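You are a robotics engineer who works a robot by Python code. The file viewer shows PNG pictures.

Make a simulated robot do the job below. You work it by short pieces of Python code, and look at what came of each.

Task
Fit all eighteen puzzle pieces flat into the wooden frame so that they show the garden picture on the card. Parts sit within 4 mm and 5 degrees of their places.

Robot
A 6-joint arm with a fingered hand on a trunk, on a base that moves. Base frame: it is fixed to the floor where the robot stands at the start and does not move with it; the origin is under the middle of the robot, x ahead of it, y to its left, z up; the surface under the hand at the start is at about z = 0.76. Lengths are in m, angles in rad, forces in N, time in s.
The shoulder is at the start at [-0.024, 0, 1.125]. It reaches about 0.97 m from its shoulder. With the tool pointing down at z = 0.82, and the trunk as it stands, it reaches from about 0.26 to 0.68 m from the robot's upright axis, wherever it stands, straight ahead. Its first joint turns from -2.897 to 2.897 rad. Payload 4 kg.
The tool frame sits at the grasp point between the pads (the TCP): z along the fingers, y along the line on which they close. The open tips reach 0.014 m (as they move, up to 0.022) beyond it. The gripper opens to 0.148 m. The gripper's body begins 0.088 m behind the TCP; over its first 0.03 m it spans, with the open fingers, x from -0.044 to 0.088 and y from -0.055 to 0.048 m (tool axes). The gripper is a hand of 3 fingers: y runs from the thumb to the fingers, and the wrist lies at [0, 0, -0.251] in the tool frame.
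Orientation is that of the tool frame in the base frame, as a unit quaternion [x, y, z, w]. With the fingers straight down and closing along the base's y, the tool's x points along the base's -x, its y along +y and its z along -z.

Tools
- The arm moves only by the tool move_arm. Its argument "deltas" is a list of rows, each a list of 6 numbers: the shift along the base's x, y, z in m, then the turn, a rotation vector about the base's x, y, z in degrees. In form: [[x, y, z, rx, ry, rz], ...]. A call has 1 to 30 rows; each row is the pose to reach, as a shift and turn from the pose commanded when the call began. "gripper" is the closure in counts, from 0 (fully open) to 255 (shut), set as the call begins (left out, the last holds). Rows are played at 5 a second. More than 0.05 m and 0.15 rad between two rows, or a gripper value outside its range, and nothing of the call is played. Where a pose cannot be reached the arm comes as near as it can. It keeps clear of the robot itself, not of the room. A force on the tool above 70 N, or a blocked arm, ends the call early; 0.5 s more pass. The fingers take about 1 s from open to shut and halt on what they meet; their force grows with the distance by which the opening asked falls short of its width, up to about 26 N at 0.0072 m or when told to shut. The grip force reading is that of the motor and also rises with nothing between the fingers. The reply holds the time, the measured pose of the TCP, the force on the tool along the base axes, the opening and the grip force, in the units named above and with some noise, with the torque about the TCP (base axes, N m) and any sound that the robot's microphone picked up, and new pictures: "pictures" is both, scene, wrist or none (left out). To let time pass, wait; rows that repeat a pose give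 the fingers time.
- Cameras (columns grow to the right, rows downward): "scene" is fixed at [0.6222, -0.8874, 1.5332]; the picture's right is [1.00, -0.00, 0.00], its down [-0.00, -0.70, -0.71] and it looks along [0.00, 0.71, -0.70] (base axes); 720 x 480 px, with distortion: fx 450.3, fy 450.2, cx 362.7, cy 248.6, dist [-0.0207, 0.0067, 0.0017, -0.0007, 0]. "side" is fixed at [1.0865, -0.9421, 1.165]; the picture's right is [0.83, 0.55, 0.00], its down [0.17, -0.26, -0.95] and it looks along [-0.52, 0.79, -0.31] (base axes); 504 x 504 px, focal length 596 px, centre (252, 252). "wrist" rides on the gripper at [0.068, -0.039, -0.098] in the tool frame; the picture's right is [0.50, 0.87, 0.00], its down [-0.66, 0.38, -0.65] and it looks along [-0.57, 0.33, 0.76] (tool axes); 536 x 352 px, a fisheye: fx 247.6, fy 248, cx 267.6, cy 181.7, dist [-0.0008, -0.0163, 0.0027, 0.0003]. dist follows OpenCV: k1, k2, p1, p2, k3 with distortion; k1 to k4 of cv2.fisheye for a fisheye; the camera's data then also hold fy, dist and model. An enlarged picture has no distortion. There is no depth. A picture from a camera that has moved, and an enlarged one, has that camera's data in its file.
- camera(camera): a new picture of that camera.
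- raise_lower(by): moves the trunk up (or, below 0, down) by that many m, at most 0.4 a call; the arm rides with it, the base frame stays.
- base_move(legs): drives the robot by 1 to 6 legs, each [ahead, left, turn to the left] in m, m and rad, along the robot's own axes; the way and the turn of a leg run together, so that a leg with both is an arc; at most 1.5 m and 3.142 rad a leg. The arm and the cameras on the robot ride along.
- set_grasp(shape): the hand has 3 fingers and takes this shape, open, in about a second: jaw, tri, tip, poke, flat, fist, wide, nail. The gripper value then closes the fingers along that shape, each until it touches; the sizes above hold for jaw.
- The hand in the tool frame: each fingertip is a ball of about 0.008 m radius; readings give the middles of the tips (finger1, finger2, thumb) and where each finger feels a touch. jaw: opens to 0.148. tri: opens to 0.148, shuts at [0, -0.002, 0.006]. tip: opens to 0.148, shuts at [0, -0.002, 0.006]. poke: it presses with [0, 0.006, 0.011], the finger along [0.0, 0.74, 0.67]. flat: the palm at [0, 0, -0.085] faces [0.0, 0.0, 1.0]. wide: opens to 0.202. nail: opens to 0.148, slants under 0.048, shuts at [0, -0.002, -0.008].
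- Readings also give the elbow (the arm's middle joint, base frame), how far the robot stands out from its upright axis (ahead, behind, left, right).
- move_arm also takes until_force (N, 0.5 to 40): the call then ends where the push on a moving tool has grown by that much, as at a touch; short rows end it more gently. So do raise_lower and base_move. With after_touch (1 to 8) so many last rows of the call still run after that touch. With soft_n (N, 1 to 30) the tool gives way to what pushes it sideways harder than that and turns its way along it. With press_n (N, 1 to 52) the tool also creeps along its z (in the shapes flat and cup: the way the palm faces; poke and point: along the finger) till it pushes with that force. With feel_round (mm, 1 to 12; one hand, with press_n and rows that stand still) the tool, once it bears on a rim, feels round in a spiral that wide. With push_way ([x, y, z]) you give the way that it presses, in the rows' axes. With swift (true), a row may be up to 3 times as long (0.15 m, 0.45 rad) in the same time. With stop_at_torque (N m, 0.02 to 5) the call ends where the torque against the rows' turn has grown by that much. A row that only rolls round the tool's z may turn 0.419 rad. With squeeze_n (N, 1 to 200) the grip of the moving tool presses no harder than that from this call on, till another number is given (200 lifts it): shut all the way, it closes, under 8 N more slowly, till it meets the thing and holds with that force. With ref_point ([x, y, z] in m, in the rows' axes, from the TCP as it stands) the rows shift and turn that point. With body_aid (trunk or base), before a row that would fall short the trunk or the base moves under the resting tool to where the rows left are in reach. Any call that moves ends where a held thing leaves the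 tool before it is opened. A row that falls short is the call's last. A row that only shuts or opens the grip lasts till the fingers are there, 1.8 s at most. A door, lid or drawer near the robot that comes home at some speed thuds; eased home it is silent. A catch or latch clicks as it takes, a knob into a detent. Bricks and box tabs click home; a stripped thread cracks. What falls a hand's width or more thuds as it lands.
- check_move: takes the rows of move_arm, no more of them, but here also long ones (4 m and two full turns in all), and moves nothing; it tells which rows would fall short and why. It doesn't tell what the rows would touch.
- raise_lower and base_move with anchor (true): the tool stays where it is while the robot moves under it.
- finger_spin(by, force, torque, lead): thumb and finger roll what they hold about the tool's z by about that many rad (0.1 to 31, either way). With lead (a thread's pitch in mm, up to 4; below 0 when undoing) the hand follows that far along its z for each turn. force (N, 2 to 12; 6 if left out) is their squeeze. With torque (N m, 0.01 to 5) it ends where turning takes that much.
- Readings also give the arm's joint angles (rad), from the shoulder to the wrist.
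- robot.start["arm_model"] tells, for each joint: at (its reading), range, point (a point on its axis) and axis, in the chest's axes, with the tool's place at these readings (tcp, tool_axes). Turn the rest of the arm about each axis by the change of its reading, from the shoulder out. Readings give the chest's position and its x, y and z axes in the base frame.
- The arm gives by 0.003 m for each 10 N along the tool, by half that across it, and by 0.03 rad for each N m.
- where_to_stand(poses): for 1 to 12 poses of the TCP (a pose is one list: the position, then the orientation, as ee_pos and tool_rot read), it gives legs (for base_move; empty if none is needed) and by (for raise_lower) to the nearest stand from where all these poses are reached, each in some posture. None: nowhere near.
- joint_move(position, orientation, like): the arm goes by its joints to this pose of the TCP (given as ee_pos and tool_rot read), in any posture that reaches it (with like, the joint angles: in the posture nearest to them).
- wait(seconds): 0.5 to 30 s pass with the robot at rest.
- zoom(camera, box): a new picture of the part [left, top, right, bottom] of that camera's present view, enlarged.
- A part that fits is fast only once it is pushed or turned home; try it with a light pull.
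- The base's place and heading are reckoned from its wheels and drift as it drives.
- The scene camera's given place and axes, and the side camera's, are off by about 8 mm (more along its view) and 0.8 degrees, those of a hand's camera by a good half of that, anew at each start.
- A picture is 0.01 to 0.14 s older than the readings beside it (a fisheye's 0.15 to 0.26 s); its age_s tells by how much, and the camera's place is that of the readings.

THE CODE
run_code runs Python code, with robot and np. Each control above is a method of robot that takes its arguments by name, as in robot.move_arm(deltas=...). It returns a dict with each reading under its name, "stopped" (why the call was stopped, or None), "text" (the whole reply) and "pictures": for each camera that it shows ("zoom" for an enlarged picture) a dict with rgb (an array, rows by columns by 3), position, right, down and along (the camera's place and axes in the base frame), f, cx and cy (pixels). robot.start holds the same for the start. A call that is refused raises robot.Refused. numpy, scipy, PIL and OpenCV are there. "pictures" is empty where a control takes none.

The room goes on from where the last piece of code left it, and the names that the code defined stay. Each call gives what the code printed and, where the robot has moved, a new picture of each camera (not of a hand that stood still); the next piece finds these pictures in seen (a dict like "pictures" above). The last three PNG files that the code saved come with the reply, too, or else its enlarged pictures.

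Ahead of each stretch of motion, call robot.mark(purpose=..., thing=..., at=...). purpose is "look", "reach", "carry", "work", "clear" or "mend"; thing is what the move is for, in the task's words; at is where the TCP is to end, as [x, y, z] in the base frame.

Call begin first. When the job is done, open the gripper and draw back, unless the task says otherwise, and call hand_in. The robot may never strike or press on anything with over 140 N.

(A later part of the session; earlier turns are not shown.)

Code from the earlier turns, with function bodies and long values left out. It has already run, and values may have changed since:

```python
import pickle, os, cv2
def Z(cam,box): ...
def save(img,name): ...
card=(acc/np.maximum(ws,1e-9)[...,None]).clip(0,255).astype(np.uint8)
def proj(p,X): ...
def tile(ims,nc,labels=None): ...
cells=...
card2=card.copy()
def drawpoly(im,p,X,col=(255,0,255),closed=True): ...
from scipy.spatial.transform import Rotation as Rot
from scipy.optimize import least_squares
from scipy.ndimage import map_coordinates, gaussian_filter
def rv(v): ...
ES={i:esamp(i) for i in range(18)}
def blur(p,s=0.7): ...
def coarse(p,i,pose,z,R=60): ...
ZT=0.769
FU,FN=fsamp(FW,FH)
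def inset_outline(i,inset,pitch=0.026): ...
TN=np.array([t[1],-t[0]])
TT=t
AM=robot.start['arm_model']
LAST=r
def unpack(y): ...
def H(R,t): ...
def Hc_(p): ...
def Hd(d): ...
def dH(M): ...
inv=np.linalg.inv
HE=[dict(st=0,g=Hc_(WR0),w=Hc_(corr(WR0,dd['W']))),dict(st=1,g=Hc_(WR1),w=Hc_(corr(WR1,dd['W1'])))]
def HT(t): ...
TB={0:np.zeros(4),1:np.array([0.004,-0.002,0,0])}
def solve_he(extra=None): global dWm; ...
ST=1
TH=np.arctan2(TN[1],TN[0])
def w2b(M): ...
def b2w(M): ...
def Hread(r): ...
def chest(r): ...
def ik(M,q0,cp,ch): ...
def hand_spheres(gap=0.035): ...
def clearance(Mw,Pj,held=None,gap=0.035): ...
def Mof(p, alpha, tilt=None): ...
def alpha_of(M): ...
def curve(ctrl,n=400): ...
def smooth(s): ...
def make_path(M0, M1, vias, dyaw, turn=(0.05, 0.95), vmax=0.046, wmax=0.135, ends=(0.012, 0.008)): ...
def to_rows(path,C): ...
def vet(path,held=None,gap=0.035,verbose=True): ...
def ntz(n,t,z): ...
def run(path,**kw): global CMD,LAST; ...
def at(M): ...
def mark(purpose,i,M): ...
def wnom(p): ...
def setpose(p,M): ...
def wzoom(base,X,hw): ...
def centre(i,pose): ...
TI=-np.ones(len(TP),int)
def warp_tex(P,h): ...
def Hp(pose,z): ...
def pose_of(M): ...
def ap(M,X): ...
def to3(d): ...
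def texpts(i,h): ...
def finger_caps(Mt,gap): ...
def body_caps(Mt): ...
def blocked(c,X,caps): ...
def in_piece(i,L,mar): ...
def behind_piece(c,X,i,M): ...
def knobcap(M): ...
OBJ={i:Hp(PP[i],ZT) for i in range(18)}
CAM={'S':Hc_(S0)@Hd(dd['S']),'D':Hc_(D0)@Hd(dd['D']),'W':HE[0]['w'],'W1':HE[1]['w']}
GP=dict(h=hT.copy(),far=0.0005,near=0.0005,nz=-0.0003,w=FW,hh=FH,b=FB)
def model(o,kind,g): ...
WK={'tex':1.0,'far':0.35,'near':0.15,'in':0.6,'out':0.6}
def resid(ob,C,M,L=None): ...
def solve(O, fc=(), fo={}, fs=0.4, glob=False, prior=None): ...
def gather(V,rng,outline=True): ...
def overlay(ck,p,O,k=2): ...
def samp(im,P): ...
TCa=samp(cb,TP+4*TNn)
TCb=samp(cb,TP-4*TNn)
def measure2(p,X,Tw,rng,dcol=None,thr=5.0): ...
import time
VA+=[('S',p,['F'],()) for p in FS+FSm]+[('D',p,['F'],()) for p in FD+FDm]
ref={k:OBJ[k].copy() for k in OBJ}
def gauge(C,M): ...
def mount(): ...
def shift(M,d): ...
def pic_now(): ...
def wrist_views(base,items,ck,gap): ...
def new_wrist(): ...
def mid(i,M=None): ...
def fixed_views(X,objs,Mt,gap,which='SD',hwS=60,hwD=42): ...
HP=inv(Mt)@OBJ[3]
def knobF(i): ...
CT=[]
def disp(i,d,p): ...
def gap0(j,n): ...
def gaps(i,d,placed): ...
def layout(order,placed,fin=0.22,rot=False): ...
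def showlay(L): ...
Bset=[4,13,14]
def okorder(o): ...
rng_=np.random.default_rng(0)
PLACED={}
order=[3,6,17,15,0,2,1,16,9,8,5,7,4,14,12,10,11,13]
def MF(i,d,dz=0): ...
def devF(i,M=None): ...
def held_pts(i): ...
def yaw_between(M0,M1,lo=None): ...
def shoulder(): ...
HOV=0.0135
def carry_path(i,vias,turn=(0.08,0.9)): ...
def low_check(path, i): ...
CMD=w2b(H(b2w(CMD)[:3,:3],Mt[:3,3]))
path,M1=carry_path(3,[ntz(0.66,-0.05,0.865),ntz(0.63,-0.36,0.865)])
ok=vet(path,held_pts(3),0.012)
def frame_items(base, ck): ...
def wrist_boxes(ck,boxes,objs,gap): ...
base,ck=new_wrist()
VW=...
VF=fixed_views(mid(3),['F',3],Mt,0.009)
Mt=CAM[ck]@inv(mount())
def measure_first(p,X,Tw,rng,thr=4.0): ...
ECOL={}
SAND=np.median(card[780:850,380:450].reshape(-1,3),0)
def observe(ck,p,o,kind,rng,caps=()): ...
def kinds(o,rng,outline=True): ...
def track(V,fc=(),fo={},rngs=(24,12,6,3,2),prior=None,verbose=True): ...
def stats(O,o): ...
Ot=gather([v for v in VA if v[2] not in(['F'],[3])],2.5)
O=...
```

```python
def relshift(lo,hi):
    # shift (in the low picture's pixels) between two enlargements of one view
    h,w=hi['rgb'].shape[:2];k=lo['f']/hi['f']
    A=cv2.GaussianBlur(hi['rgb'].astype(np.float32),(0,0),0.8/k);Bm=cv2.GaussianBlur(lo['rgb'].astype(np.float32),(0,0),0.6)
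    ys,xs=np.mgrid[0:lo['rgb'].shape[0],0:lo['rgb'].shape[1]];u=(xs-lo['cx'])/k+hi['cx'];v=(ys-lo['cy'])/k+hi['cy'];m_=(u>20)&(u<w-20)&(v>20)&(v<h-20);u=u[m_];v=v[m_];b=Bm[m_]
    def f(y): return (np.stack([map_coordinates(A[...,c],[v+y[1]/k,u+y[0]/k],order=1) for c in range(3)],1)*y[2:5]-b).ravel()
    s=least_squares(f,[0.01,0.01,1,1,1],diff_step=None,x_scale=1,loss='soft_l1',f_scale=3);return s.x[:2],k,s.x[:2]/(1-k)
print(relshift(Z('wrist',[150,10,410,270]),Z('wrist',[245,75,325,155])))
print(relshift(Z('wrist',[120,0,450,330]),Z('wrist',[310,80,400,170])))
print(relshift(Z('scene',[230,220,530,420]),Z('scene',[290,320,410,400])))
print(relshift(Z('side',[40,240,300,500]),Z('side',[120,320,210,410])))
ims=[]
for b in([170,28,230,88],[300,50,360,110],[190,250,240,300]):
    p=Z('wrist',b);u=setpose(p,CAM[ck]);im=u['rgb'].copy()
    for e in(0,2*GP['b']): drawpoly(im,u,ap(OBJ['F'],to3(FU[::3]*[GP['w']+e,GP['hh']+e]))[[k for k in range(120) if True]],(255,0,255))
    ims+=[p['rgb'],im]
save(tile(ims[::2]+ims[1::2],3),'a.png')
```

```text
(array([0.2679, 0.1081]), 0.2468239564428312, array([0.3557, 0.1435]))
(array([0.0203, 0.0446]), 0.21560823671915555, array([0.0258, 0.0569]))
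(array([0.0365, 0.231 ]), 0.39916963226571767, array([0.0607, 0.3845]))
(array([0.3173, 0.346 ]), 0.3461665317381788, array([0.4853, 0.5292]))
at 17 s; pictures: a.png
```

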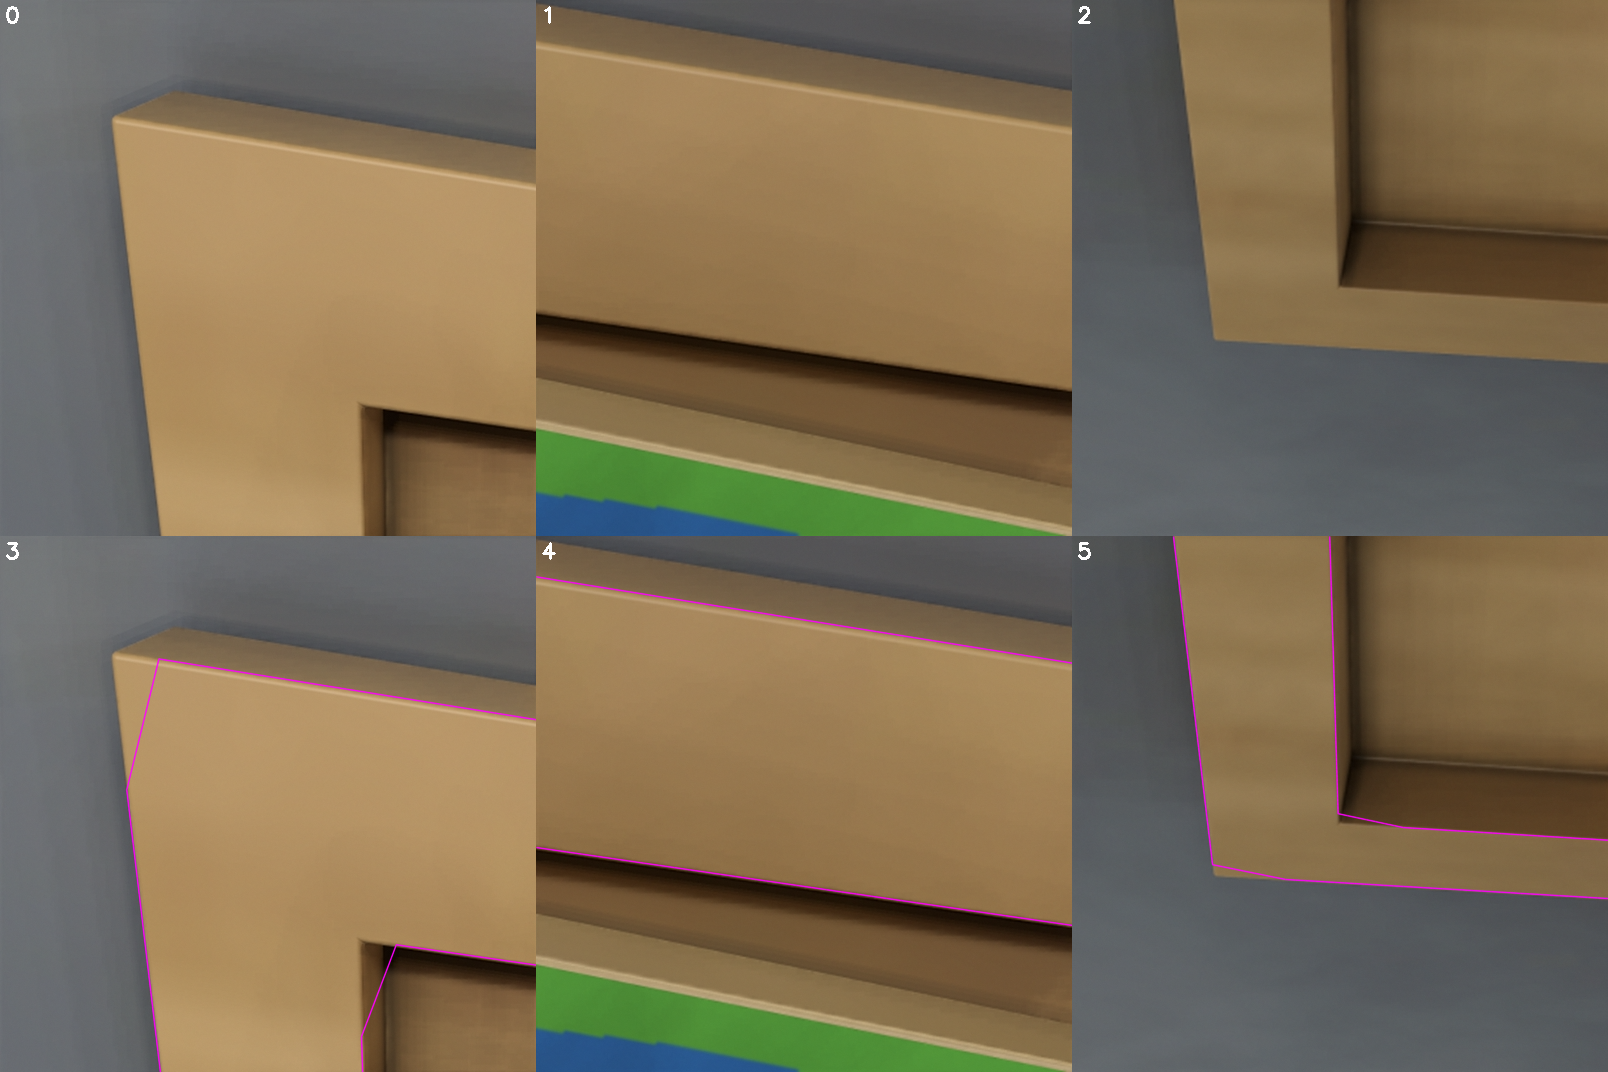

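```python
def relshift(lo,hi):
    h,w=hi['rgb'].shape[:2];k=lo['f']/hi['f']
    A=cv2.GaussianBlur(hi['rgb'].astype(float),(0,0),1.0/k);Bm=cv2.GaussianBlur(lo['rgb'].astype(float),(0,0),0.8)
    ys,xs=np.mgrid[0:lo['rgb'].shape[0],0:lo['rgb'].shape[1]];u=(xs-lo['cx'])/k+hi['cx'];v=(ys-lo['cy'])/k+hi['cy'];m_=(u>20)&(u<w-20)&(v>20)&(v<h-20);u=u[m_];v=v[m_];b=Bm[m_]
    def f(y): return (np.stack([map_coordinates(A[...,c],[v+y[1]/k,u+y[0]/k],order=1) for c in range(3)],1)*y[2:5]-b).ravel()
    s=least_squares(f,[0.1,0.1,1,1,1],loss='soft_l1',f_scale=3);return s.x[:2],k,s.x[:2]/(1-k)
print(relshift(Z('wrist',[150,10,410,270]),Z('wrist',[245,75,325,155])))
print(relshift(Z('wrist',[120,0,450,330]),Z('wrist',[310,80,400,170])))
print(relshift(Z('scene',[230,220,530,420]),Z('scene',[290,320,410,400])))
print(relshift(Z('side',[40,240,300,500]),Z('side',[120,320,210,410])))
a=Z('wrist',[240,30,400,190]);print(a['age_s']);old=VW[1][1]
f_=cv2.calcOpticalFlowFarneback(cv2.cvtColor(old['rgb'],cv2.COLOR_RGB2GRAY),cv2.cvtColor(a['rgb'],cv2.COLOR_RGB2GRAY),None,0.5,2,25,5,7,1.5,0);print(np.abs(a['rgb'].astype(int)-old['rgb']).mean(),f_[300,150],f_[230,300])
r=robot.wait(seconds=0.5);print(r['clock'],r['ee_pos'],r['grip_force'],r['fingertips'])
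VWb=wrist_boxes(ck,[[140,10,290,160],[240,30,400,190],[370,70,520,220],[170,200,300,330],[290,200,420,330],[210,110,320,220]],['F',3],0.009);VFb=fixed_views(mid(3),['F',3],Mt,0.009)
for VV,nm in((VFb,'fixed'),(VWb,'wrist'),(VWb+VFb,'all')):
    O=track(VV,fc=[ck] if nm!='fixed' else [],fo={3:range(6)},rngs=(8,4,3,2));print(nm,devF(3),stats(O,3))
```

```text
(array([0.3784, 0.1258]), 0.2468239564428312, array([0.5024, 0.167 ]))
(array([0.3096, 0.1285]), 0.21560823671915555, array([0.3947, 0.1638]))
(array([0.0558, 0.2552]), 0.39916963226571767, array([0.0929, 0.4248]))
(array([0.3483, 0.3727]), 0.3461665317381788, array([0.5327, 0.5701]))
0.182
4.079591547857726 [0.111 0.021] [-0.  0.]
17.2 [0.6074, -0.4155, 0.8089] 12.1 [[0.0114, 0.0061, 0.0044], [-0.0086, 0.0053, 0.0044], [-0.0002, -0.011, 0.0051]]
fit 0.13 493
fixed (array([ 1.7665,  1.748 , -0.0671]), np.float64(14.97184978237276), array([-1.1515, -0.5396])) D tex n17 -0.05/0.11; D edge n78 0.02/0.16; S tex n53 0.04/0.08; S edge n90 0.24/0.25
fit 0.1 993
wrist (array([ 1.8953,  1.6722, -0.0668]), np.float64(15.156652728545827), array([-1.2746, -0.3601])) W5 tex n167 0.03/0.14; W5 edge n243 0.10/0.12
fit 0.11 1482
all (array([ 1.8501,  1.7633, -0.066 ]), np.float64(15.011212365370618), array([-1.1535, -0.5232])) D tex n17 -0.02/0.06; D edge n78 0.06/0.14; S tex n53 0.05/0.08; S edge n90 0.26/0.27; W5 tex n167 0.06/0.14; W5 edge n243 0.08/0.13
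at 17 s; pictures: scene, wrist, side, 211_zoom.png, 212_zoom.png, 213_zoom.png
```

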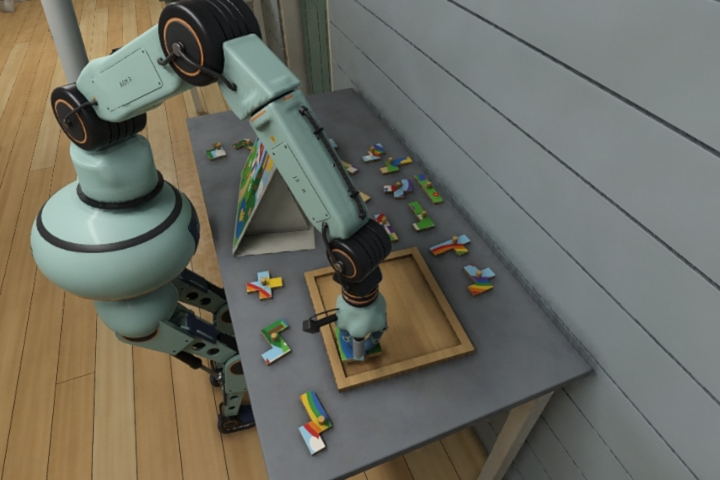

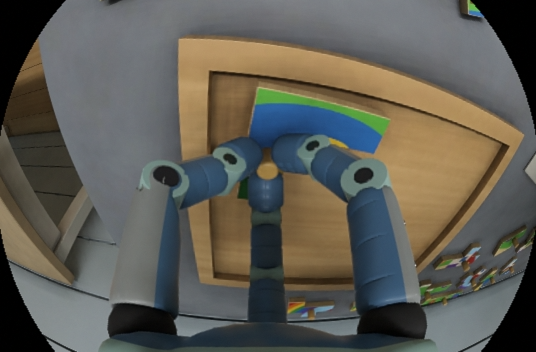

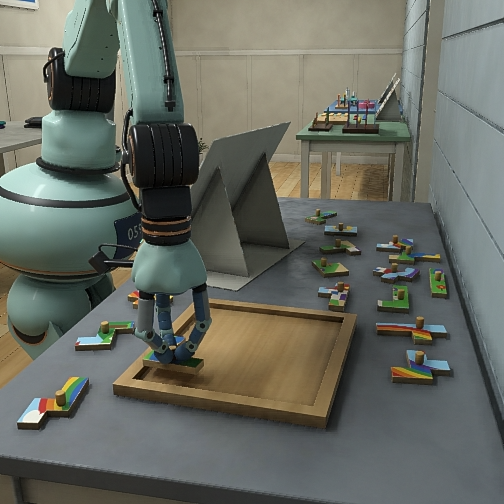

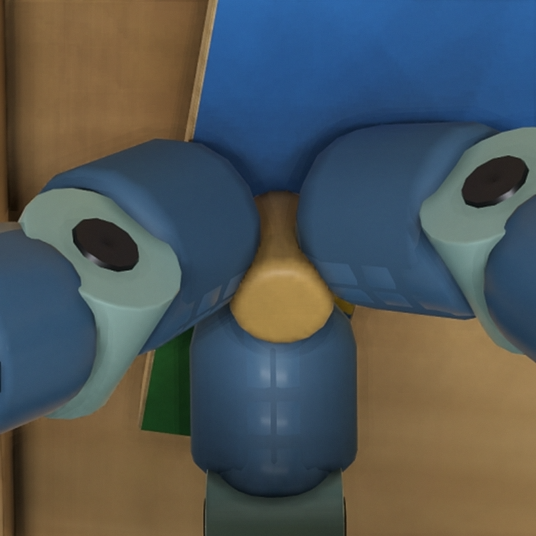

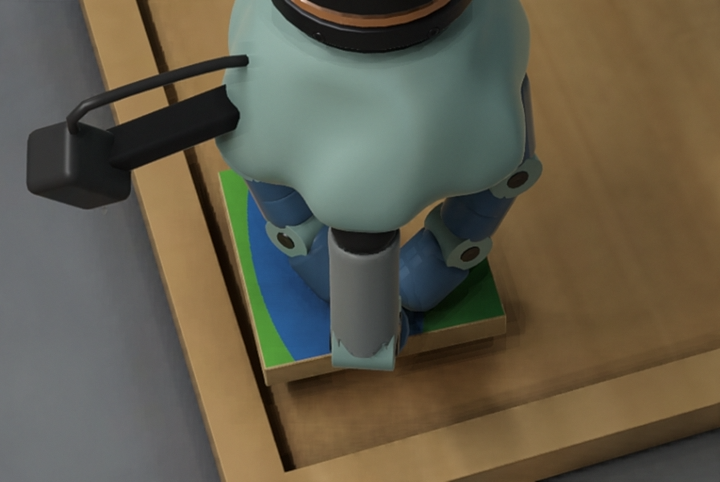

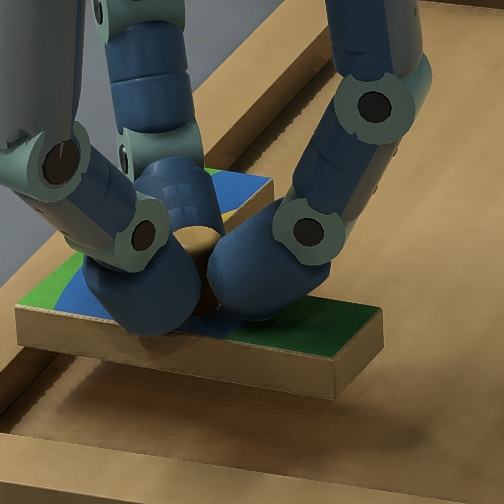

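```python
_Z=Z
def Z(cam,box):
    p=_Z(cam,box)
    if cam=='wrist': p=dict(p);p['cx']-=0.45;p['cy']-=0.17
    return p
def resync(ck):
    # what the tool does in the world, against what is commanded
    return CAM[ck]@inv(mount())
def piece_path(i,poses):
    # poses wanted for the held piece -> commanded tool poses, by the change from where it is seen now
    Mt=resync(CK);hp=inv(Mt)@OBJ[i];C=b2w(CMD);out=[]
    for P in poses:
        T=P@inv(hp);out.append(H(T[:3,:3]@Mt[:3,:3].T@C[:3,:3],C[:3,3]+T[:3,3]-Mt[:3,3]))
    return out
def blend(A,B,s): return H(A[:3,:3]@rv(Rot.from_matrix(A[:3,:3].T@B[:3,:3]).as_rotvec()*s),A[:3,3]+(B[:3,3]-A[:3,3])*s)
CK=ck;HP=inv(resync(ck))@OBJ[3]
HE.append(dict(st=1,g=Hc_(pic_now()),w=CAM[ck].copy()))
i=3;L,_=layout([j for j in order if j not in PLACED],PLACED);ins,fin=L[i]['ins'],L[i]['fin'];print(ins,fin)
A=MF(i,ins,0.0125)
poses=[blend(OBJ[i],A,0.55),A,MF(i,ins,0.0108),MF(i,ins,0.008),MF(i,ins,0.0055),MF(i,(ins+fin)/2,0.0035),MF(i,fin,0.002),MF(i,fin,0.001),MF(i,fin,0.0002),MF(i,fin,-0.0005),MF(i,fin,-0.0011)]
path=piece_path(i,poses);mark('carry',i,path[-1]);r=run(path,until_force=2.5);print(r['text'])
```

```text
[-0.2425  0.5828  0.    ] [-0.2425 -0.4572  0.    ]
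t 20.2 stopped stopped in row 11: the force on the tool changed by as much as was asked; the commanded pose now lies on the row's line, as far along as the tool got read-cmd mm [-0.9 -1.9  1.4] deg [ 0.01 -0.2  -0.25] F [-0.5, -0.7, 0.7] gap 0.0092 grip 11.4 trunk [-0.275, 0.042]
clock: 20.2
ee_pos: [0.605, -0.4154, 0.793]
tool_rot: [0.01, 1.0, 0.005, -0.006]
ft_force: [-0.5, -0.7, 0.7]
wrist_torque: [0.01, 0.0, 0.0]
finger_gap: 0.0092
grip_force: 11.4
shape: jaw
fingertips: [[0.0114, 0.0061, 0.0044], [-0.0086, 0.0053, 0.0044], [-0.0002, -0.011, 0.0051]]
touch: [[0.0066, 0.0041, 0.0049], [-0.0045, 0.0033, 0.0052], [0.0011, -0.0055, 0.0059]]
joint angles: [0.93, 0.92, 0.0, 1.494, 0.171, 0.674, -2.244]
elbow: [0.4196, -0.2691, 1.2938]
joints allow a turn about the tool's z of: [5.236, -0.698]
trunk travel left (down, up): [-0.275, 0.042]
robot x, y, heading: [0.1504, -0.0967, 0.369]
stands out: [0.37, 0.278, 0.346, 0.524]
chest position: [0.0978, -0.1164, 1.1292]
chest axes: [[0.9245, 0.3576, -0.1322], [-0.3608, 0.9326, 0.0], [0.1233, 0.0477, 0.9912]]
stopped in row 11: the force on the tool changed by as much as was asked; the commanded pose now lies on the row's line, as far along as the tool got
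at 20 s; pictures: scene, wrist, side
```

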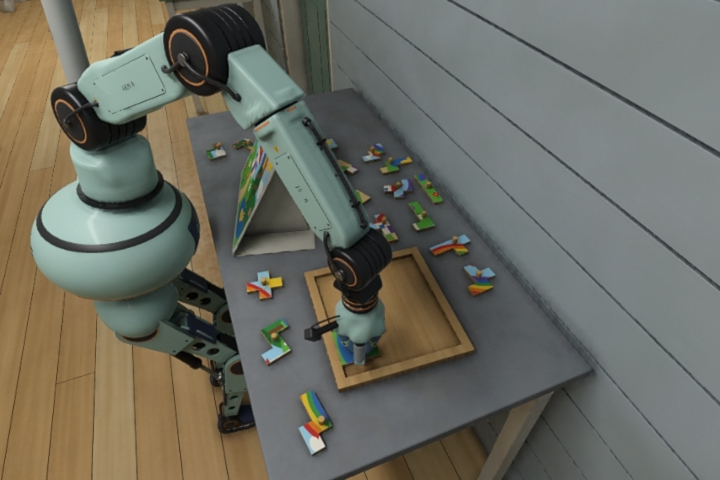

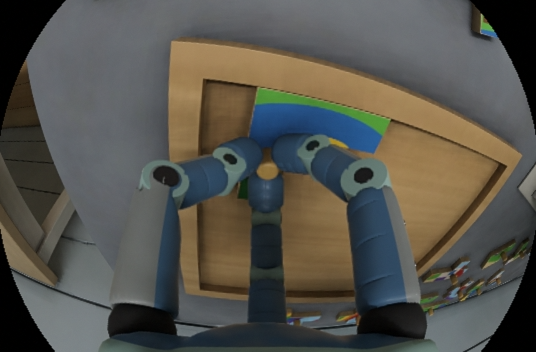

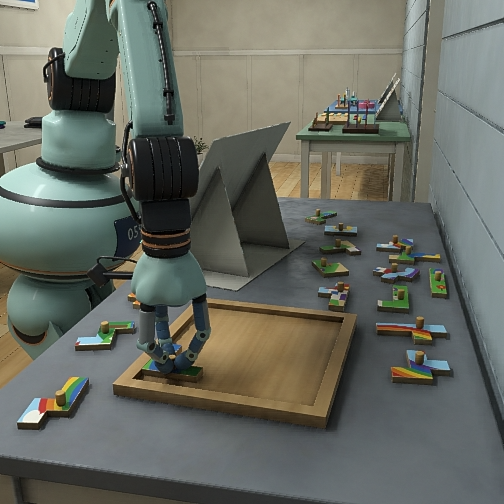

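```python
BOXES=[[110,10,260,160],[195,20,345,170],[280,20,430,170],[380,70,510,200],[30,70,160,200],[170,190,280,300],[260,190,370,300],[410,170,530,290],[5,170,125,290]]
def look_frame(i,held=True,gap=0.009,save_as=None,free_placed=False,guess=None):
    global CK,HP,VV,OO
    base,ck=new_wrist();CK=ck;stat=['F']+[j for j in PLACED if j!=i]
    if held: OBJ[i]=CAM[ck]@inv(mount())@HP
    VW=wrist_boxes(ck,BOXES,stat,gap)
    track(VW,fc=[ck],rngs=(20,10,5,2.5),verbose=False);Mt=resync(ck)
    if held: OBJ[i]=Mt@HP
    VW=[(a,b,stat+[i],finger_caps(Mt,gap)+d[-1:]) for a,b,c,d in VW];VF=fixed_views(mid(i),[i],Mt,gap)
    track([(a,b,[i],d) for a,b,c,d in VW]+VF,fo={i:range(6) if held else [0,1,5]},rngs=(24,14,8,4),verbose=False)
    VV=VW+VF;OO=track(VV,fc=[ck],fo={i:range(6)},rngs=(3,2))
    Mt=resync(ck)
    if held:
        hp=inv(Mt)@OBJ[i];d=dH(inv(HP)@hp);print('change in hand mm',(d[:3]*1000).round(2),'deg',np.degrees(d[3:]).round(2));HP=hp
    d,z,t=devF(i);print('piece',i,'dev mm',d[:2].round(2),'yaw deg %.2f'%np.degrees(d[2]),'z %.2f'%z,'tilt',t.round(2));print(stats(OO,i))
    print('tool-cmd mm',((Mt[:3,3]-b2w(CMD)[:3,3])*1000).round(2),'deg',np.degrees(dH(Mt@inv(b2w(CMD)))[3:]).round(2))
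    HE.append(dict(st=ST,g=Hc_(base),w=CAM[ck].copy(),cmd=CMD.copy()))
    if save_as: save(tile([overlay(ck,v[1],OO,1) for v in VW[:3]]+[cv2.resize(overlay(v[0],v[1],OO,1)[:,-536-92:-92] if v[0]=='S' else overlay(v[0],v[1],OO,1),(536,536)) for v in VF],3),save_as)
    return d
d=look_frame(3,save_as='a.png');print(gaps(3,d,PLACED))
```

```text
fit 0.1 1308
change in hand mm [-0.1  -0.05  0.15] deg [-0.13 -0.01  0.09]
piece 3 dev mm [-0.39 -0.63] yaw deg -0.03 z 0.27 tilt [0.02 0.06]
D tex n15 -0.06/0.07; D edge n89 0.06/0.34; S tex n53 0.00/0.05; S edge n82 0.62/0.62; W6 tex n124 0.00/0.11; W6 edge n169 0.10/0.13
tool-cmd mm [ 1.9  -2.06  1.7 ] deg [-0.11  0.01 -0.28]
{('F', 'D'): 0.38}
at 20 s; pictures: a.png
```

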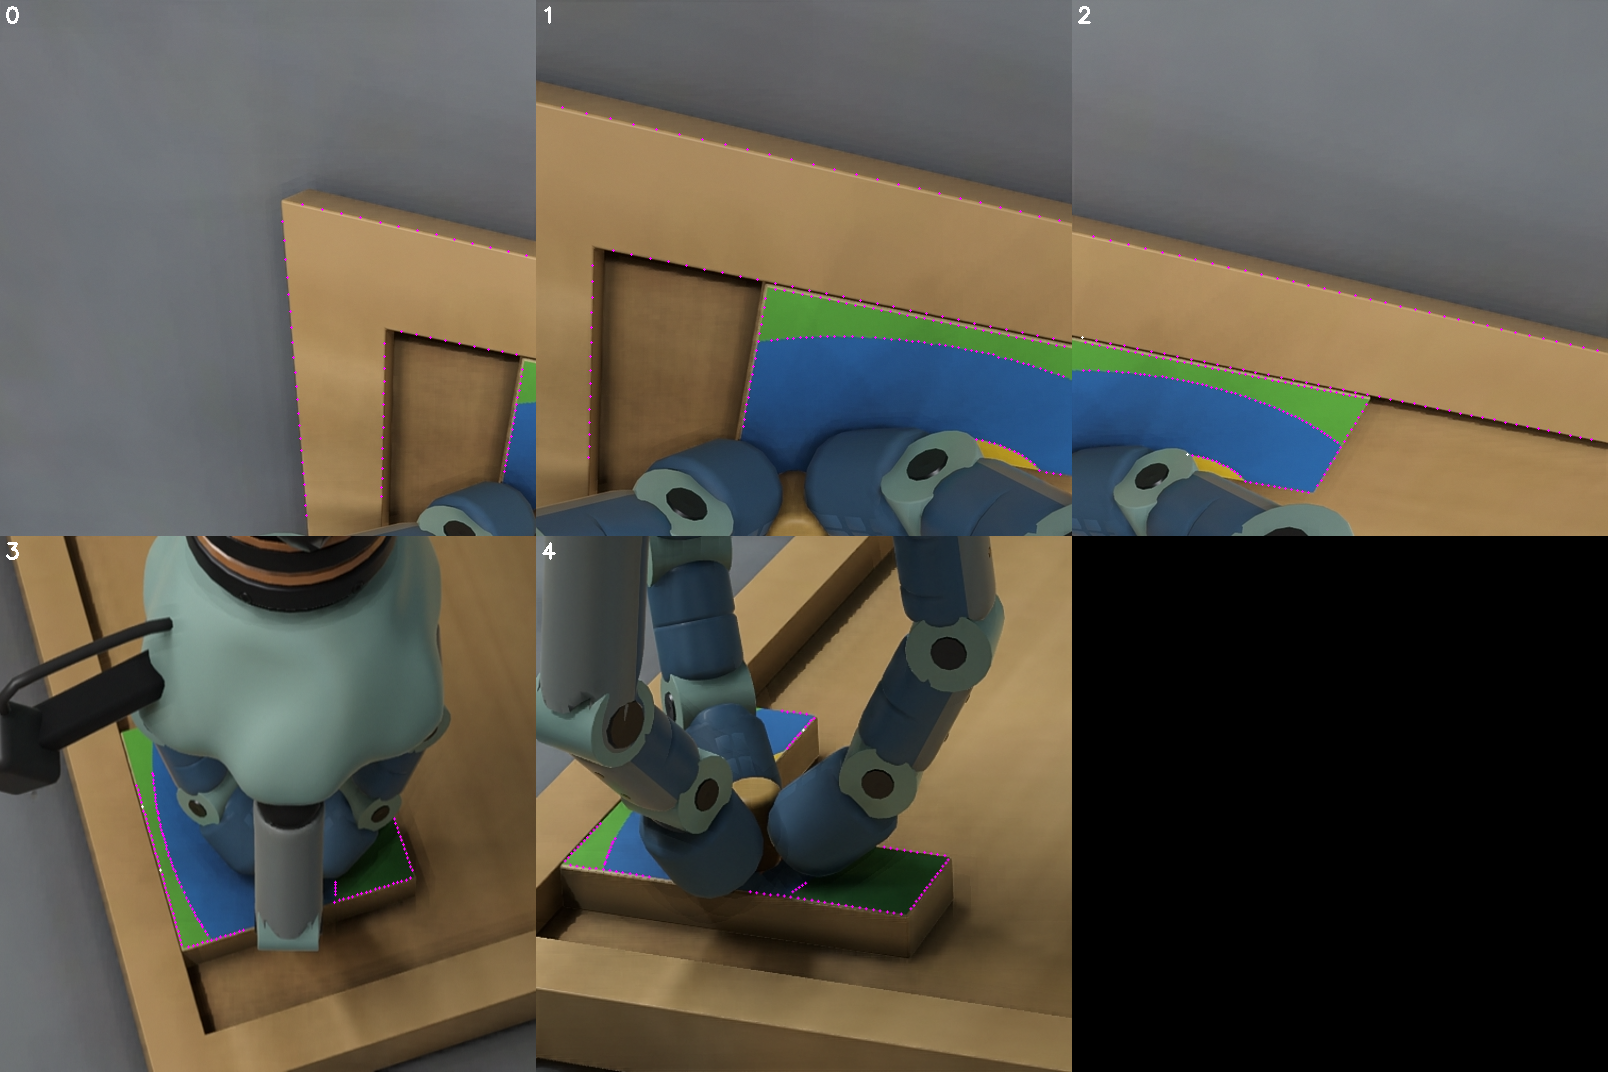

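```python
CMD[2,3]+=0.0010
def release(i,g=224,dz=0.0005):
    path=[shift(b2w(CMD),[0,0,dz])];mark('clear',i,path[0]);r=run(path,gripper=g);print(r.get('touch'),r['fingertips']);return r
r=release(3);d=look_frame(3,held=False,gap=r['finger_gap'],save_as='a.png');print(gaps(3,d,PLACED))
```

```text
t 21.3 stopped None read-cmd mm [-1.  -1.9 -0.1] deg [ 0.01 -0.2  -0.25] F [0.5, -0.5, 0.3] gap 0.0178 grip 0.1 trunk [-0.275, 0.042]
None [[0.0135, 0.0078, 0.006], [-0.0142, 0.0082, 0.0056], [0.0002, -0.0162, 0.0053]]
fit 0.1 1269
piece 3 dev mm [-0.39 -0.65] yaw deg -0.05 z 0.29 tilt [0.   0.07]
D tex n14 0.04/0.08; D edge n82 0.23/0.38; S tex n55 0.03/0.05; S edge n80 0.60/0.60; W7 tex n97 0.04/0.12; W7 edge n162 0.09/0.12
tool-cmd mm [ 1.81 -2.04  0.21] deg [-0.11  0.01 -0.28]
{('F', 'D'): 0.36}
at 21 s; pictures: scene, wrist, side, a.png
```

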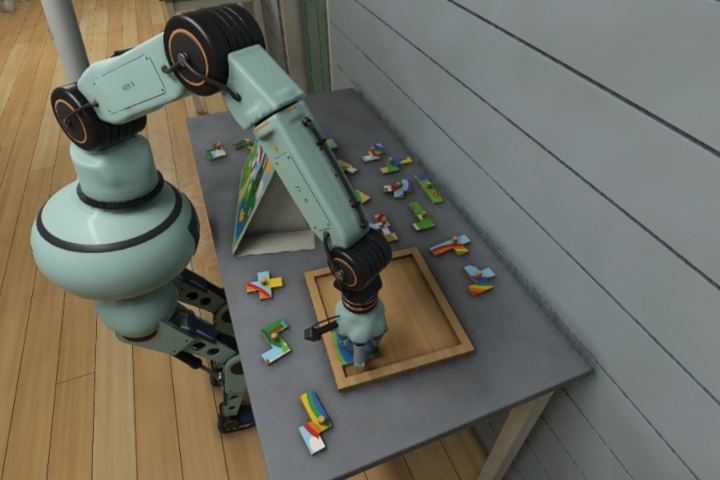

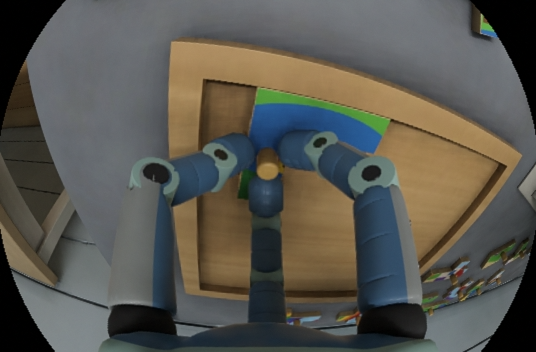

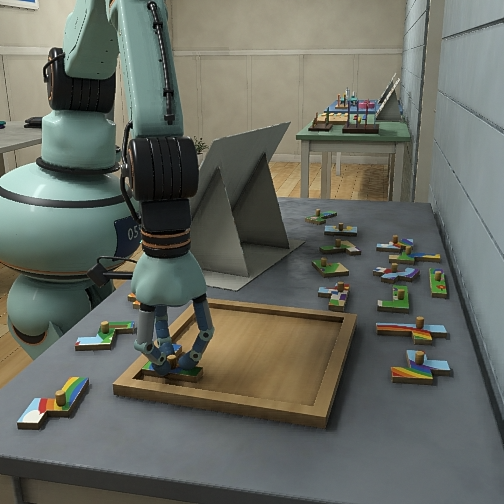

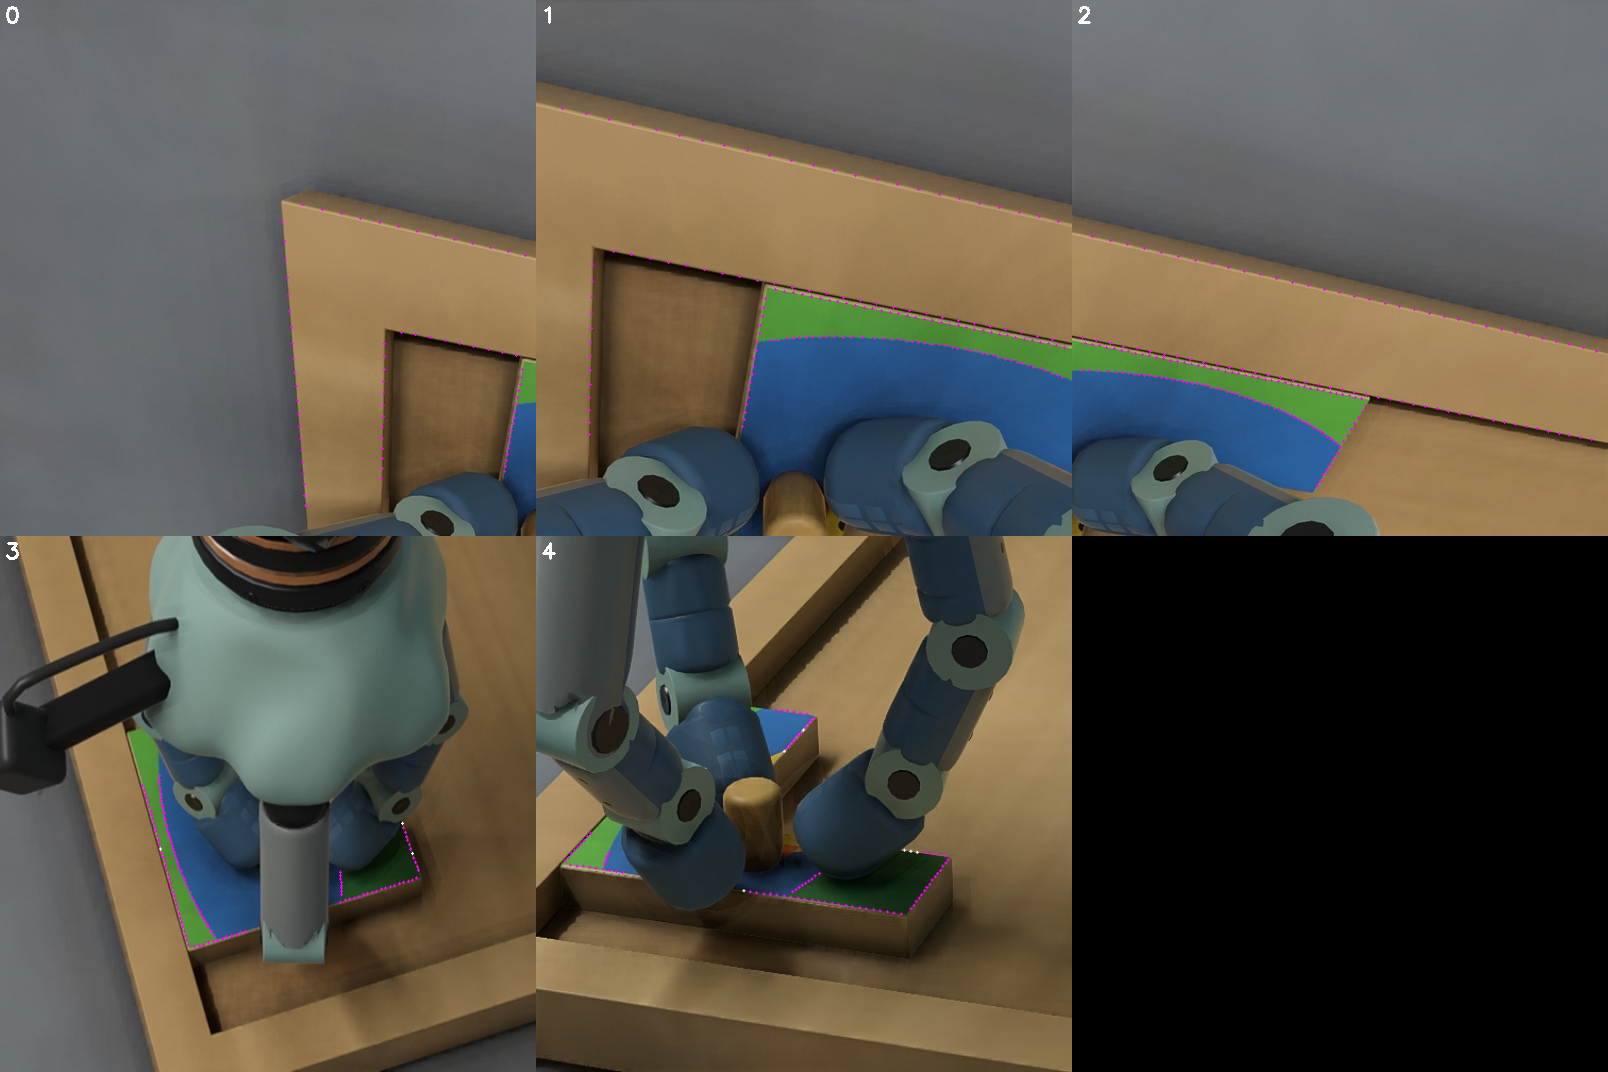

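```python
ZSEAT=0.00028
def commit(i,d):
    PLACED[i]=np.array(d);OBJ[i]=MF(i,d,ZSEAT)
commit(3,d)
ADJ={i:{j for a,j,p,n in CT if a==i} for i in range(18)}
SEG=[(0.45,20),(0.2,10),(0.15,4),(0.3,0.8),(0.4,0.2)]
def okorder(o):
    if max(o.index(i) for i in [2,0,1,15,5,6,16,7,17,9])>min(o.index(i) for i in Bset):return False
    return o.index(9)<o.index(11)
def contig(o):
    S={3};n=0
    for i in o: n+=not(ADJ[i]&S);S.add(i)
    return n
def sc(o): return layout(o,PLACED)[1]-0.25*contig(o)
o0=[2,6,16,0,1,15,7,8,17,5,9,12,10,11,4,13,14];showlay(layout(o0,PLACED)[0]);print(sc(o0))
best=(sc(o0),o0);cur=best;t0=time.time();it=0
while time.time()-t0<60:
    o=list(cur[1]);a,b=rng_.integers(0,17,2);o.insert(b,o.pop(a))
    if not okorder(o):continue
    it+=1;v=sc(o)
    if v>cur[0]-0.1*rng_.exponential():cur=(v,o)
    if v>best[0]:best=(v,o)
print(it,best,contig(best[1]));L,v=layout(best[1],PLACED);showlay(L)
```

```text
2:0.99 6:1.50 16:1.50 0:1.50 1:0.80 15:0.79 7:0.72 8:0.80 17:0.95 5:0.86 9:1.50 12:1.50 10:0.80 11:0.80 4:0.56 13:0.75 14:0.75
195.28248610804962
4446 (196.38690636400273, [6, 2, 16, 8, 5, 1, 0, 15, 7, 17, 9, 14, 12, 13, 10, 11, 4]) 1
6:1.50 2:0.99 16:1.50 8:1.50 5:0.94 1:1.50 0:0.85 15:0.97 7:0.95 17:0.80 9:1.50 14:0.81 12:1.10 13:0.89 10:0.95 11:0.95 4:0.56
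at 21 s; pictures: none, as the robot has not moved
```

```python
order=[3,2,6,16,8,1,0,15,7,5,17,9,14,12,13,10,11,4]
showlay(layout(order[1:],PLACED)[0])
def knob_clear(Mt,gap,others):
    m_=9
    for A,B,r_ in finger_caps(Mt,gap):
        P=np.linspace(A,B,8)
        for K in others:
            dr=np.maximum(np.linalg.norm(P[:,:2]-K[:2],axis=1)-0.006,0);dz=np.maximum(P[:,2]-K[2]-0.017,0);m_=min(m_,(np.hypot(dr,dz)-0.011).min())
    return m_
def vis_sigma(i,Mp,Mt):
    J=[];caps=finger_caps(Mt,0.009)+[knobcap(Mp)]
    for C,f_,cp_,wt in((Mt@mount(),650,caps,1),(CAM['S'],2700,caps+body_caps(Mt),1),(CAM['D'],3500,caps+body_caps(Mt),0.7)):
        for kd in('tex','edge'):
            L,Tg=model(i,kd,GP);X=ap(Mp,L);c=C[:3,3];k=~blocked(c,X,cp_);u=X-c;ds=np.linalg.norm(u,axis=1);n=np.cross(u,Tg@Mp[:3,:3].T);n/=np.linalg.norm(n,axis=1)[:,None]
            s=np.maximum(0.3*ds/f_,0.0001)/WK[kd]/wt*3;J.append((np.c_[n,np.cross(X-Mp[:3,3],n)]/s[:,None])[k])
    J=np.concatenate(J);Cv=inv(J.T@J+np.eye(6));P=ap(Mp,to3(inset_outline(i,0)))-Mp[:3,3];out=0
    for p in P:
        A=np.array([[1,0,0,0,p[2],-p[1]],[0,1,0,-p[2],0,p[0]]]);out=max(out,np.sqrt(np.trace(A@Cv@A.T)))
    return out*1000
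GZ=0.0184
def arm_at(M):
    cp,ch=chest(LAST);B=w2b(M);v=B[:2,3]-shoulder();hd=LAST['robot x, y, heading'][2];az=np.arctan2(v[1],v[0])-hd
    q7=az-(np.radians(alpha_of(B)-210)+TH-hd)-1.556;q7=(q7+np.pi)%(2*np.pi)-np.pi
    q,e,P=ik(B,[-az,0.9,0,1.4,0,0.8,q7],cp,ch);q[6]=(q[6]+np.pi)%(2*np.pi)-np.pi;return q,e,ap(HT(TB[ST]),P)
def options(i,placed,a_now,tilt=None,show_=False):
    Mp=MF(i,np.zeros(3),ZSEAT);dth=np.degrees(pose_of(Mp)[2]-pose_of(OBJ[i])[2]);out=[]
    others=[MF(j,np.zeros(3),0)[:3,3] for j in placed if j!=i]
    for a in range(0,360,10):
        Mg=Mof(OBJ[i][:3,3]+[0,0,GZ],a-dth,tilt);Mt=Mp@inv(OBJ[i])@Mg
        qg,eg,Pg=arm_at(Mg);qt,et,Pt=arm_at(Mt)
        if max(abs(qg[6]),abs(qt[6]))>2.8 or max(eg,et)>1e-3:continue
        ce,cw=clearance(Mg,Pg,gap=0.022);ce2,_=clearance(Mt,Pt,gap=0.022);kc=knob_clear(Mt,0.022,others)
        if min(ce,ce2)<0.025 or cw<(0.02 if tilt is None else 0.005) or kc<0.002:continue
        sg_=vis_sigma(i,shift(Mp,[0,0,0.0135]),shift(Mt,[0,0,0.0135]));t1=abs(qg[6]-a_now);t2=abs(qt[6]-qg[6])
        out.append((sg_*10+0.12*max(t1-1,0)+0.25*max(t2-1,0)+0.1*max(0,6-kc*1000),a,(a-dth)%360,sg_,kc*1000,ce,cw,qg[6],qt[6],qg[3],qt[3]))
    out.sort()
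    if show_:
        for o in out[:show_]:print(i,np.round(o,2))
    return out
q7=LAST['joint angles'][6]
for k,i in enumerate(order[1:11]):
    o=options(i,order[:k+1],q7,show_=2);q7=o[0][8]
```

```text
2:0.99 6:1.50 16:1.50 8:1.50 1:1.50 0:0.85 15:0.97 7:0.95 5:0.94 17:0.80 9:1.50 14:0.81 12:1.10 13:0.89 10:0.95 11:0.95 4:0.56
2 [  1.2   30.   270.07   0.09   7.38   0.12   0.26  -1.78   0.54   1.42   1.32]
2 [  1.24  10.   250.07   0.09  14.61   0.11   0.26  -1.43   0.89   1.42   1.32]
6 [  0.84  70.   162.09   0.08  33.03   0.1    0.04  -0.55  -0.13   0.97   1.74]
6 [  0.88  80.   172.09   0.08  31.22   0.1    0.04  -0.72  -0.31   0.97   1.74]
16 [  1.05 110.   310.26   0.07  16.98   0.2    0.48   1.48  -0.75   2.1    1.51]
16 [  1.06 100.   300.26   0.07  14.49   0.2    0.49   1.65  -0.58   2.1    1.51]
8 [  1.05 120.   104.68   0.1   38.73   0.13   0.07   0.26  -0.78   1.22   1.47]
8 [ 1.05 70.   54.68  0.09 33.44  0.13  0.06  1.13  0.09  1.22  1.47]
1 [  1.33 190.   128.02   0.07  21.06   0.1    0.41   1.01  -2.06   1.89   1.32]
1 [  1.37  10.   308.02   0.08   9.87   0.07   0.39  -2.13   1.08   1.89   1.32]
0 [ 1.33 80.   90.66  0.07 25.49  0.11  0.5   1.96 -0.19  2.04  1.13]
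0 [ 1.34 70.   80.66  0.07 21.06  0.12  0.5   2.14 -0.01  2.04  1.13]
15 [  1.48 120.   206.19   0.09  17.66   0.05   0.47   2.    -0.79   2.47   0.97]
15 [  1.49  90.   176.19   0.08  13.55   0.05   0.47   2.52  -0.26   2.47   0.97]
7 [ 1.48 60.    0.91  0.09  5.67  0.06  0.14  2.4   0.1   1.7   1.67]
7 [  1.57  50.   350.91   0.09   4.92   0.06   0.14   2.57   0.27   1.7    1.67]
5 [  1.23  30.   211.39   0.09  48.86   0.11   0.07  -1.28   0.98   1.03   1.45]
5 [  1.26  10.   191.39   0.09  57.71   0.11   0.07  -0.93   1.32   1.03   1.45]
17 [  1.23  90.   283.1    0.09   5.67   0.22   0.47   2.14  -0.11   1.34   1.39]
17 [  1.28  80.   273.1    0.08   4.92   0.22   0.47   2.31   0.06   1.34   1.39]
at 21 s; pictures: none, as the robot has not moved
```

```python
OFFS=[(OBJ[3][:3,3]*0+ref[3][:3,3],100.,np.zeros(3))]
def note_off(ck=None):
    Mt=resync(ck or CK);OFFS.append((Mt[:3,3].copy(),alpha_of(Mt),Mt[:3,3]-b2w(CMD)[:3,3]))
OFFS.append((resync(CK)[:3,3].copy(),184.,np.array([0.0018,-0.0020,0.0005])))
def off_pred(M):
    ft=lambda p,a:np.r_[p[:2]-[0.6,-0.1],np.cos(np.radians(a)),np.sin(np.radians(a))]
    X=np.array([ft(p,a) for p,a,e in OFFS]);Y=np.array([e for p,a,e in OFFS]);x=ft(M[:3,3],alpha_of(M))[None]
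    def K(A,B):
        d2=((A[:,None,:2]-B[None,:,:2])**2).sum(2);return 4+16*A[:,:2]@B[:,:2].T+0.3*A[:,2:]@B[:,2:].T+0.5*np.exp(-d2/0.08)
    return (K(x,X)@np.linalg.solve(K(X,X)+0.2*np.eye(len(X)),Y))[0]
def tn(p): return np.array([p[:2]@TN,p[:2]@TT])
def route(M0,M1,held=None,i=None,up0=0.07,up1=0.06,gap=0.022,ends=(0.008,0.006)):
    a,b=tn(M0[:3,3]),tn(M1[:3,3]);dy=yaw_between(M0,M1);cands=[[]];zc=0.865
    lo,hi=(a,b) if a[1]<b[1] else (b,a)
    for n in(0.57,0.60,0.63,0.66):
        cands.append([(n,-0.33)])
        if hi[1]>-0.1: cands+=[[(n,-0.33),(n+0.02,min(0.05,hi[1]-0.08))]]
        if hi[1]>0.2: cands+=[[(n,-0.33),(n+0.03,0.0),(n-0.01,0.22)]]
    for t in(-0.42,-0.46): cands.append([(0.38,t)])
    res=[]
    for c in cands:
        c=c if a[1]<b[1] else c[::-1]
        vs=[M0[:3,3]+[0,0,up0*0.45],M0[:3,3]+[0,0,up0]]+[ntz(n,t,zc) for n,t in c]+[M1[:3,3]+[0,0,up1],M1[:3,3]+[0,0,up1*0.42]]
        P=curve([M0[:3,3]]+vs+[M1[:3,3]]);s=np.r_[0,np.cumsum(np.linalg.norm(np.diff(P,axis=0),axis=1))];Lg=s[-1]
        for tu in((0.03/Lg,1-0.02/Lg),(0.03/Lg,0.6),(0.4,1-0.02/Lg)):
            path=make_path(M0,M1,vs,dy,turn=tu,ends=ends,vmax=0.048,wmax=0.142);res.append((len(path)+Lg*3,path))
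    res.sort(key=lambda x:x[0])
    for _,path in res:
        ok,ce,cw=vet2(path,held,gap);e0,w0=vet2(path[:1],held,gap)[1:];e1,w1=clearance(path[-1],arm_at(path[-1])[2],held,gap)
        if ok and ce>min(0.045,e0-0.003,e1-0.003) and cw>min(0.03,w0-0.003,w1-0.003):
            print('route rows',len(path),'easel %.3f wall %.3f turn %.0f'%(ce,cw,np.degrees(dy)));return path
    raise Exception('no route')
def vet2(path,held,gap):
    q=np.array(LAST['joint angles']);cp,ch=chest(LAST);ok=True;Cc=[];rg=np.array(AM['range']);J_=[0,1,3,4,5,6]
    for M in path:
        q,e,P=ik(w2b(M),q,cp,ch);Cc.append(clearance(M,ap(HT(TB[ST]),P),held,gap))
        ok&=e<1e-3 and np.minimum(q-rg[:,0],rg[:,1]-q)[J_].min()>0.04 and q[3]>0.5
    return (ok,)+tuple(np.min(Cc,0))
def play(path,**kw):
    n=len(path)
    if n>30:
        run(path[:n//2],**kw);path=path[n//2:]
    return run(path,**kw)
def checked(path):
    for k in range(0,len(path),30):
        t=robot.check_move(deltas=to_rows(path,CMD)[k:k+30])['text'].split('\n')[0]
        if 'every row is in reach' not in t: raise Exception(t)
PRE=0.022
def reach(i,a_pick=None,tilt=None):
    global GOAL
    if a_pick is None:
        o=options(i,list(PLACED),LAST['joint angles'][6],tilt,show_=1)[0];a_pick=o[2]
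    GOAL=Mof(OBJ[i][:3,3]+[0,0,GZ],a_pick,tilt);M1=shift(GOAL,[0,0,PRE]);M1=shift(M1,-off_pred(M1))
    path=route(b2w(CMD),M1,up1=0.045,ends=(0.008,0.008));checked(path);mark('reach',i,GOAL);return play(path,gripper=216)
def look_piece(i,gap,held=False,save_as=None):
    global CK,HP
    base,ck=new_wrist();CK=ck;C0_=CAM[ck].copy()
    others=[j for j in range(18) if j!=i and j not in PLACED and np.linalg.norm(OBJ[j][:2,3]-OBJ[i][:2,3])<0.2]
    V=wrist_views(base,[([i],mid(i),85)]+[([j],mid(j),55) for j in others],ck,gap)
    if not held:
        x,mv=coarse(setpose(V[0][1],CAM[ck]),i,pose_of(OBJ[i]),ZT,R=35);CAM[ck][:2,3]-=x[:2]-OBJ[i][:2,3]
    pr=lambda C,M:dH(inv(C0_)@C[ck])[3:]/0.005*0.3
    O=track(V,fc=[ck],rngs=(20,10,5,3),prior=pr,verbose=False);Mt=resync(ck)
    if held:
        V+=fixed_views(mid(i),[i],Mt,gap);old=OBJ[i].copy()
        O=track(V,fc=[ck],fo={i:range(6)},rngs=(14,8,4,2.5),prior=pr,verbose=False);Mt=resync(ck);d=dH(inv(old)@OBJ[i]);print('moved by the grip mm',(d[:3]*1000).round(2),'deg',np.degrees(d[3:]).round(2))
    else: O=track(V,fc=[ck],rngs=(2,),prior=pr,verbose=False);Mt=resync(ck)
    hp=inv(Mt)@OBJ[i];print('knob in tool mm',(hp[:3,3]*1000).round(2),'|',stats(O,i),'| tool-cmd',((Mt[:3,3]-b2w(CMD)[:3,3])*1000).round(1))
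    if held:HP=hp
    HE.append(dict(st=ST,g=Hc_(base),w=CAM[ck].copy(),cmd=CMD.copy()))
    if save_as: save(overlay(ck,V[0][1],O,1),save_as)
    return hp
r=reach(2);hp=look_piece(2,0.022,save_as='a.png');note_off()
```

```text
2 [  1.2   30.   270.07   0.09   7.38   0.12   0.26  -1.78   0.54   1.42   1.32]
route rows 24 easel 0.060 wall 0.198 turn 82
t 26.5 stopped None read-cmd mm [-1.9  0.3  0.2] deg [-0.26 -0.22  0.34] F [-0.6, 0.5, -0.8] gap 0.0234 grip 0.1 trunk [-0.275, 0.042]
knob in tool mm [-1.54 -0.85 42.72] | W8 tex n97 -0.03/0.11; W8 edge n132 0.39/0.53 | tool-cmd [-1.1 -1.2  2.3]
at 27 s; pictures: scene, wrist, side, a.png
```

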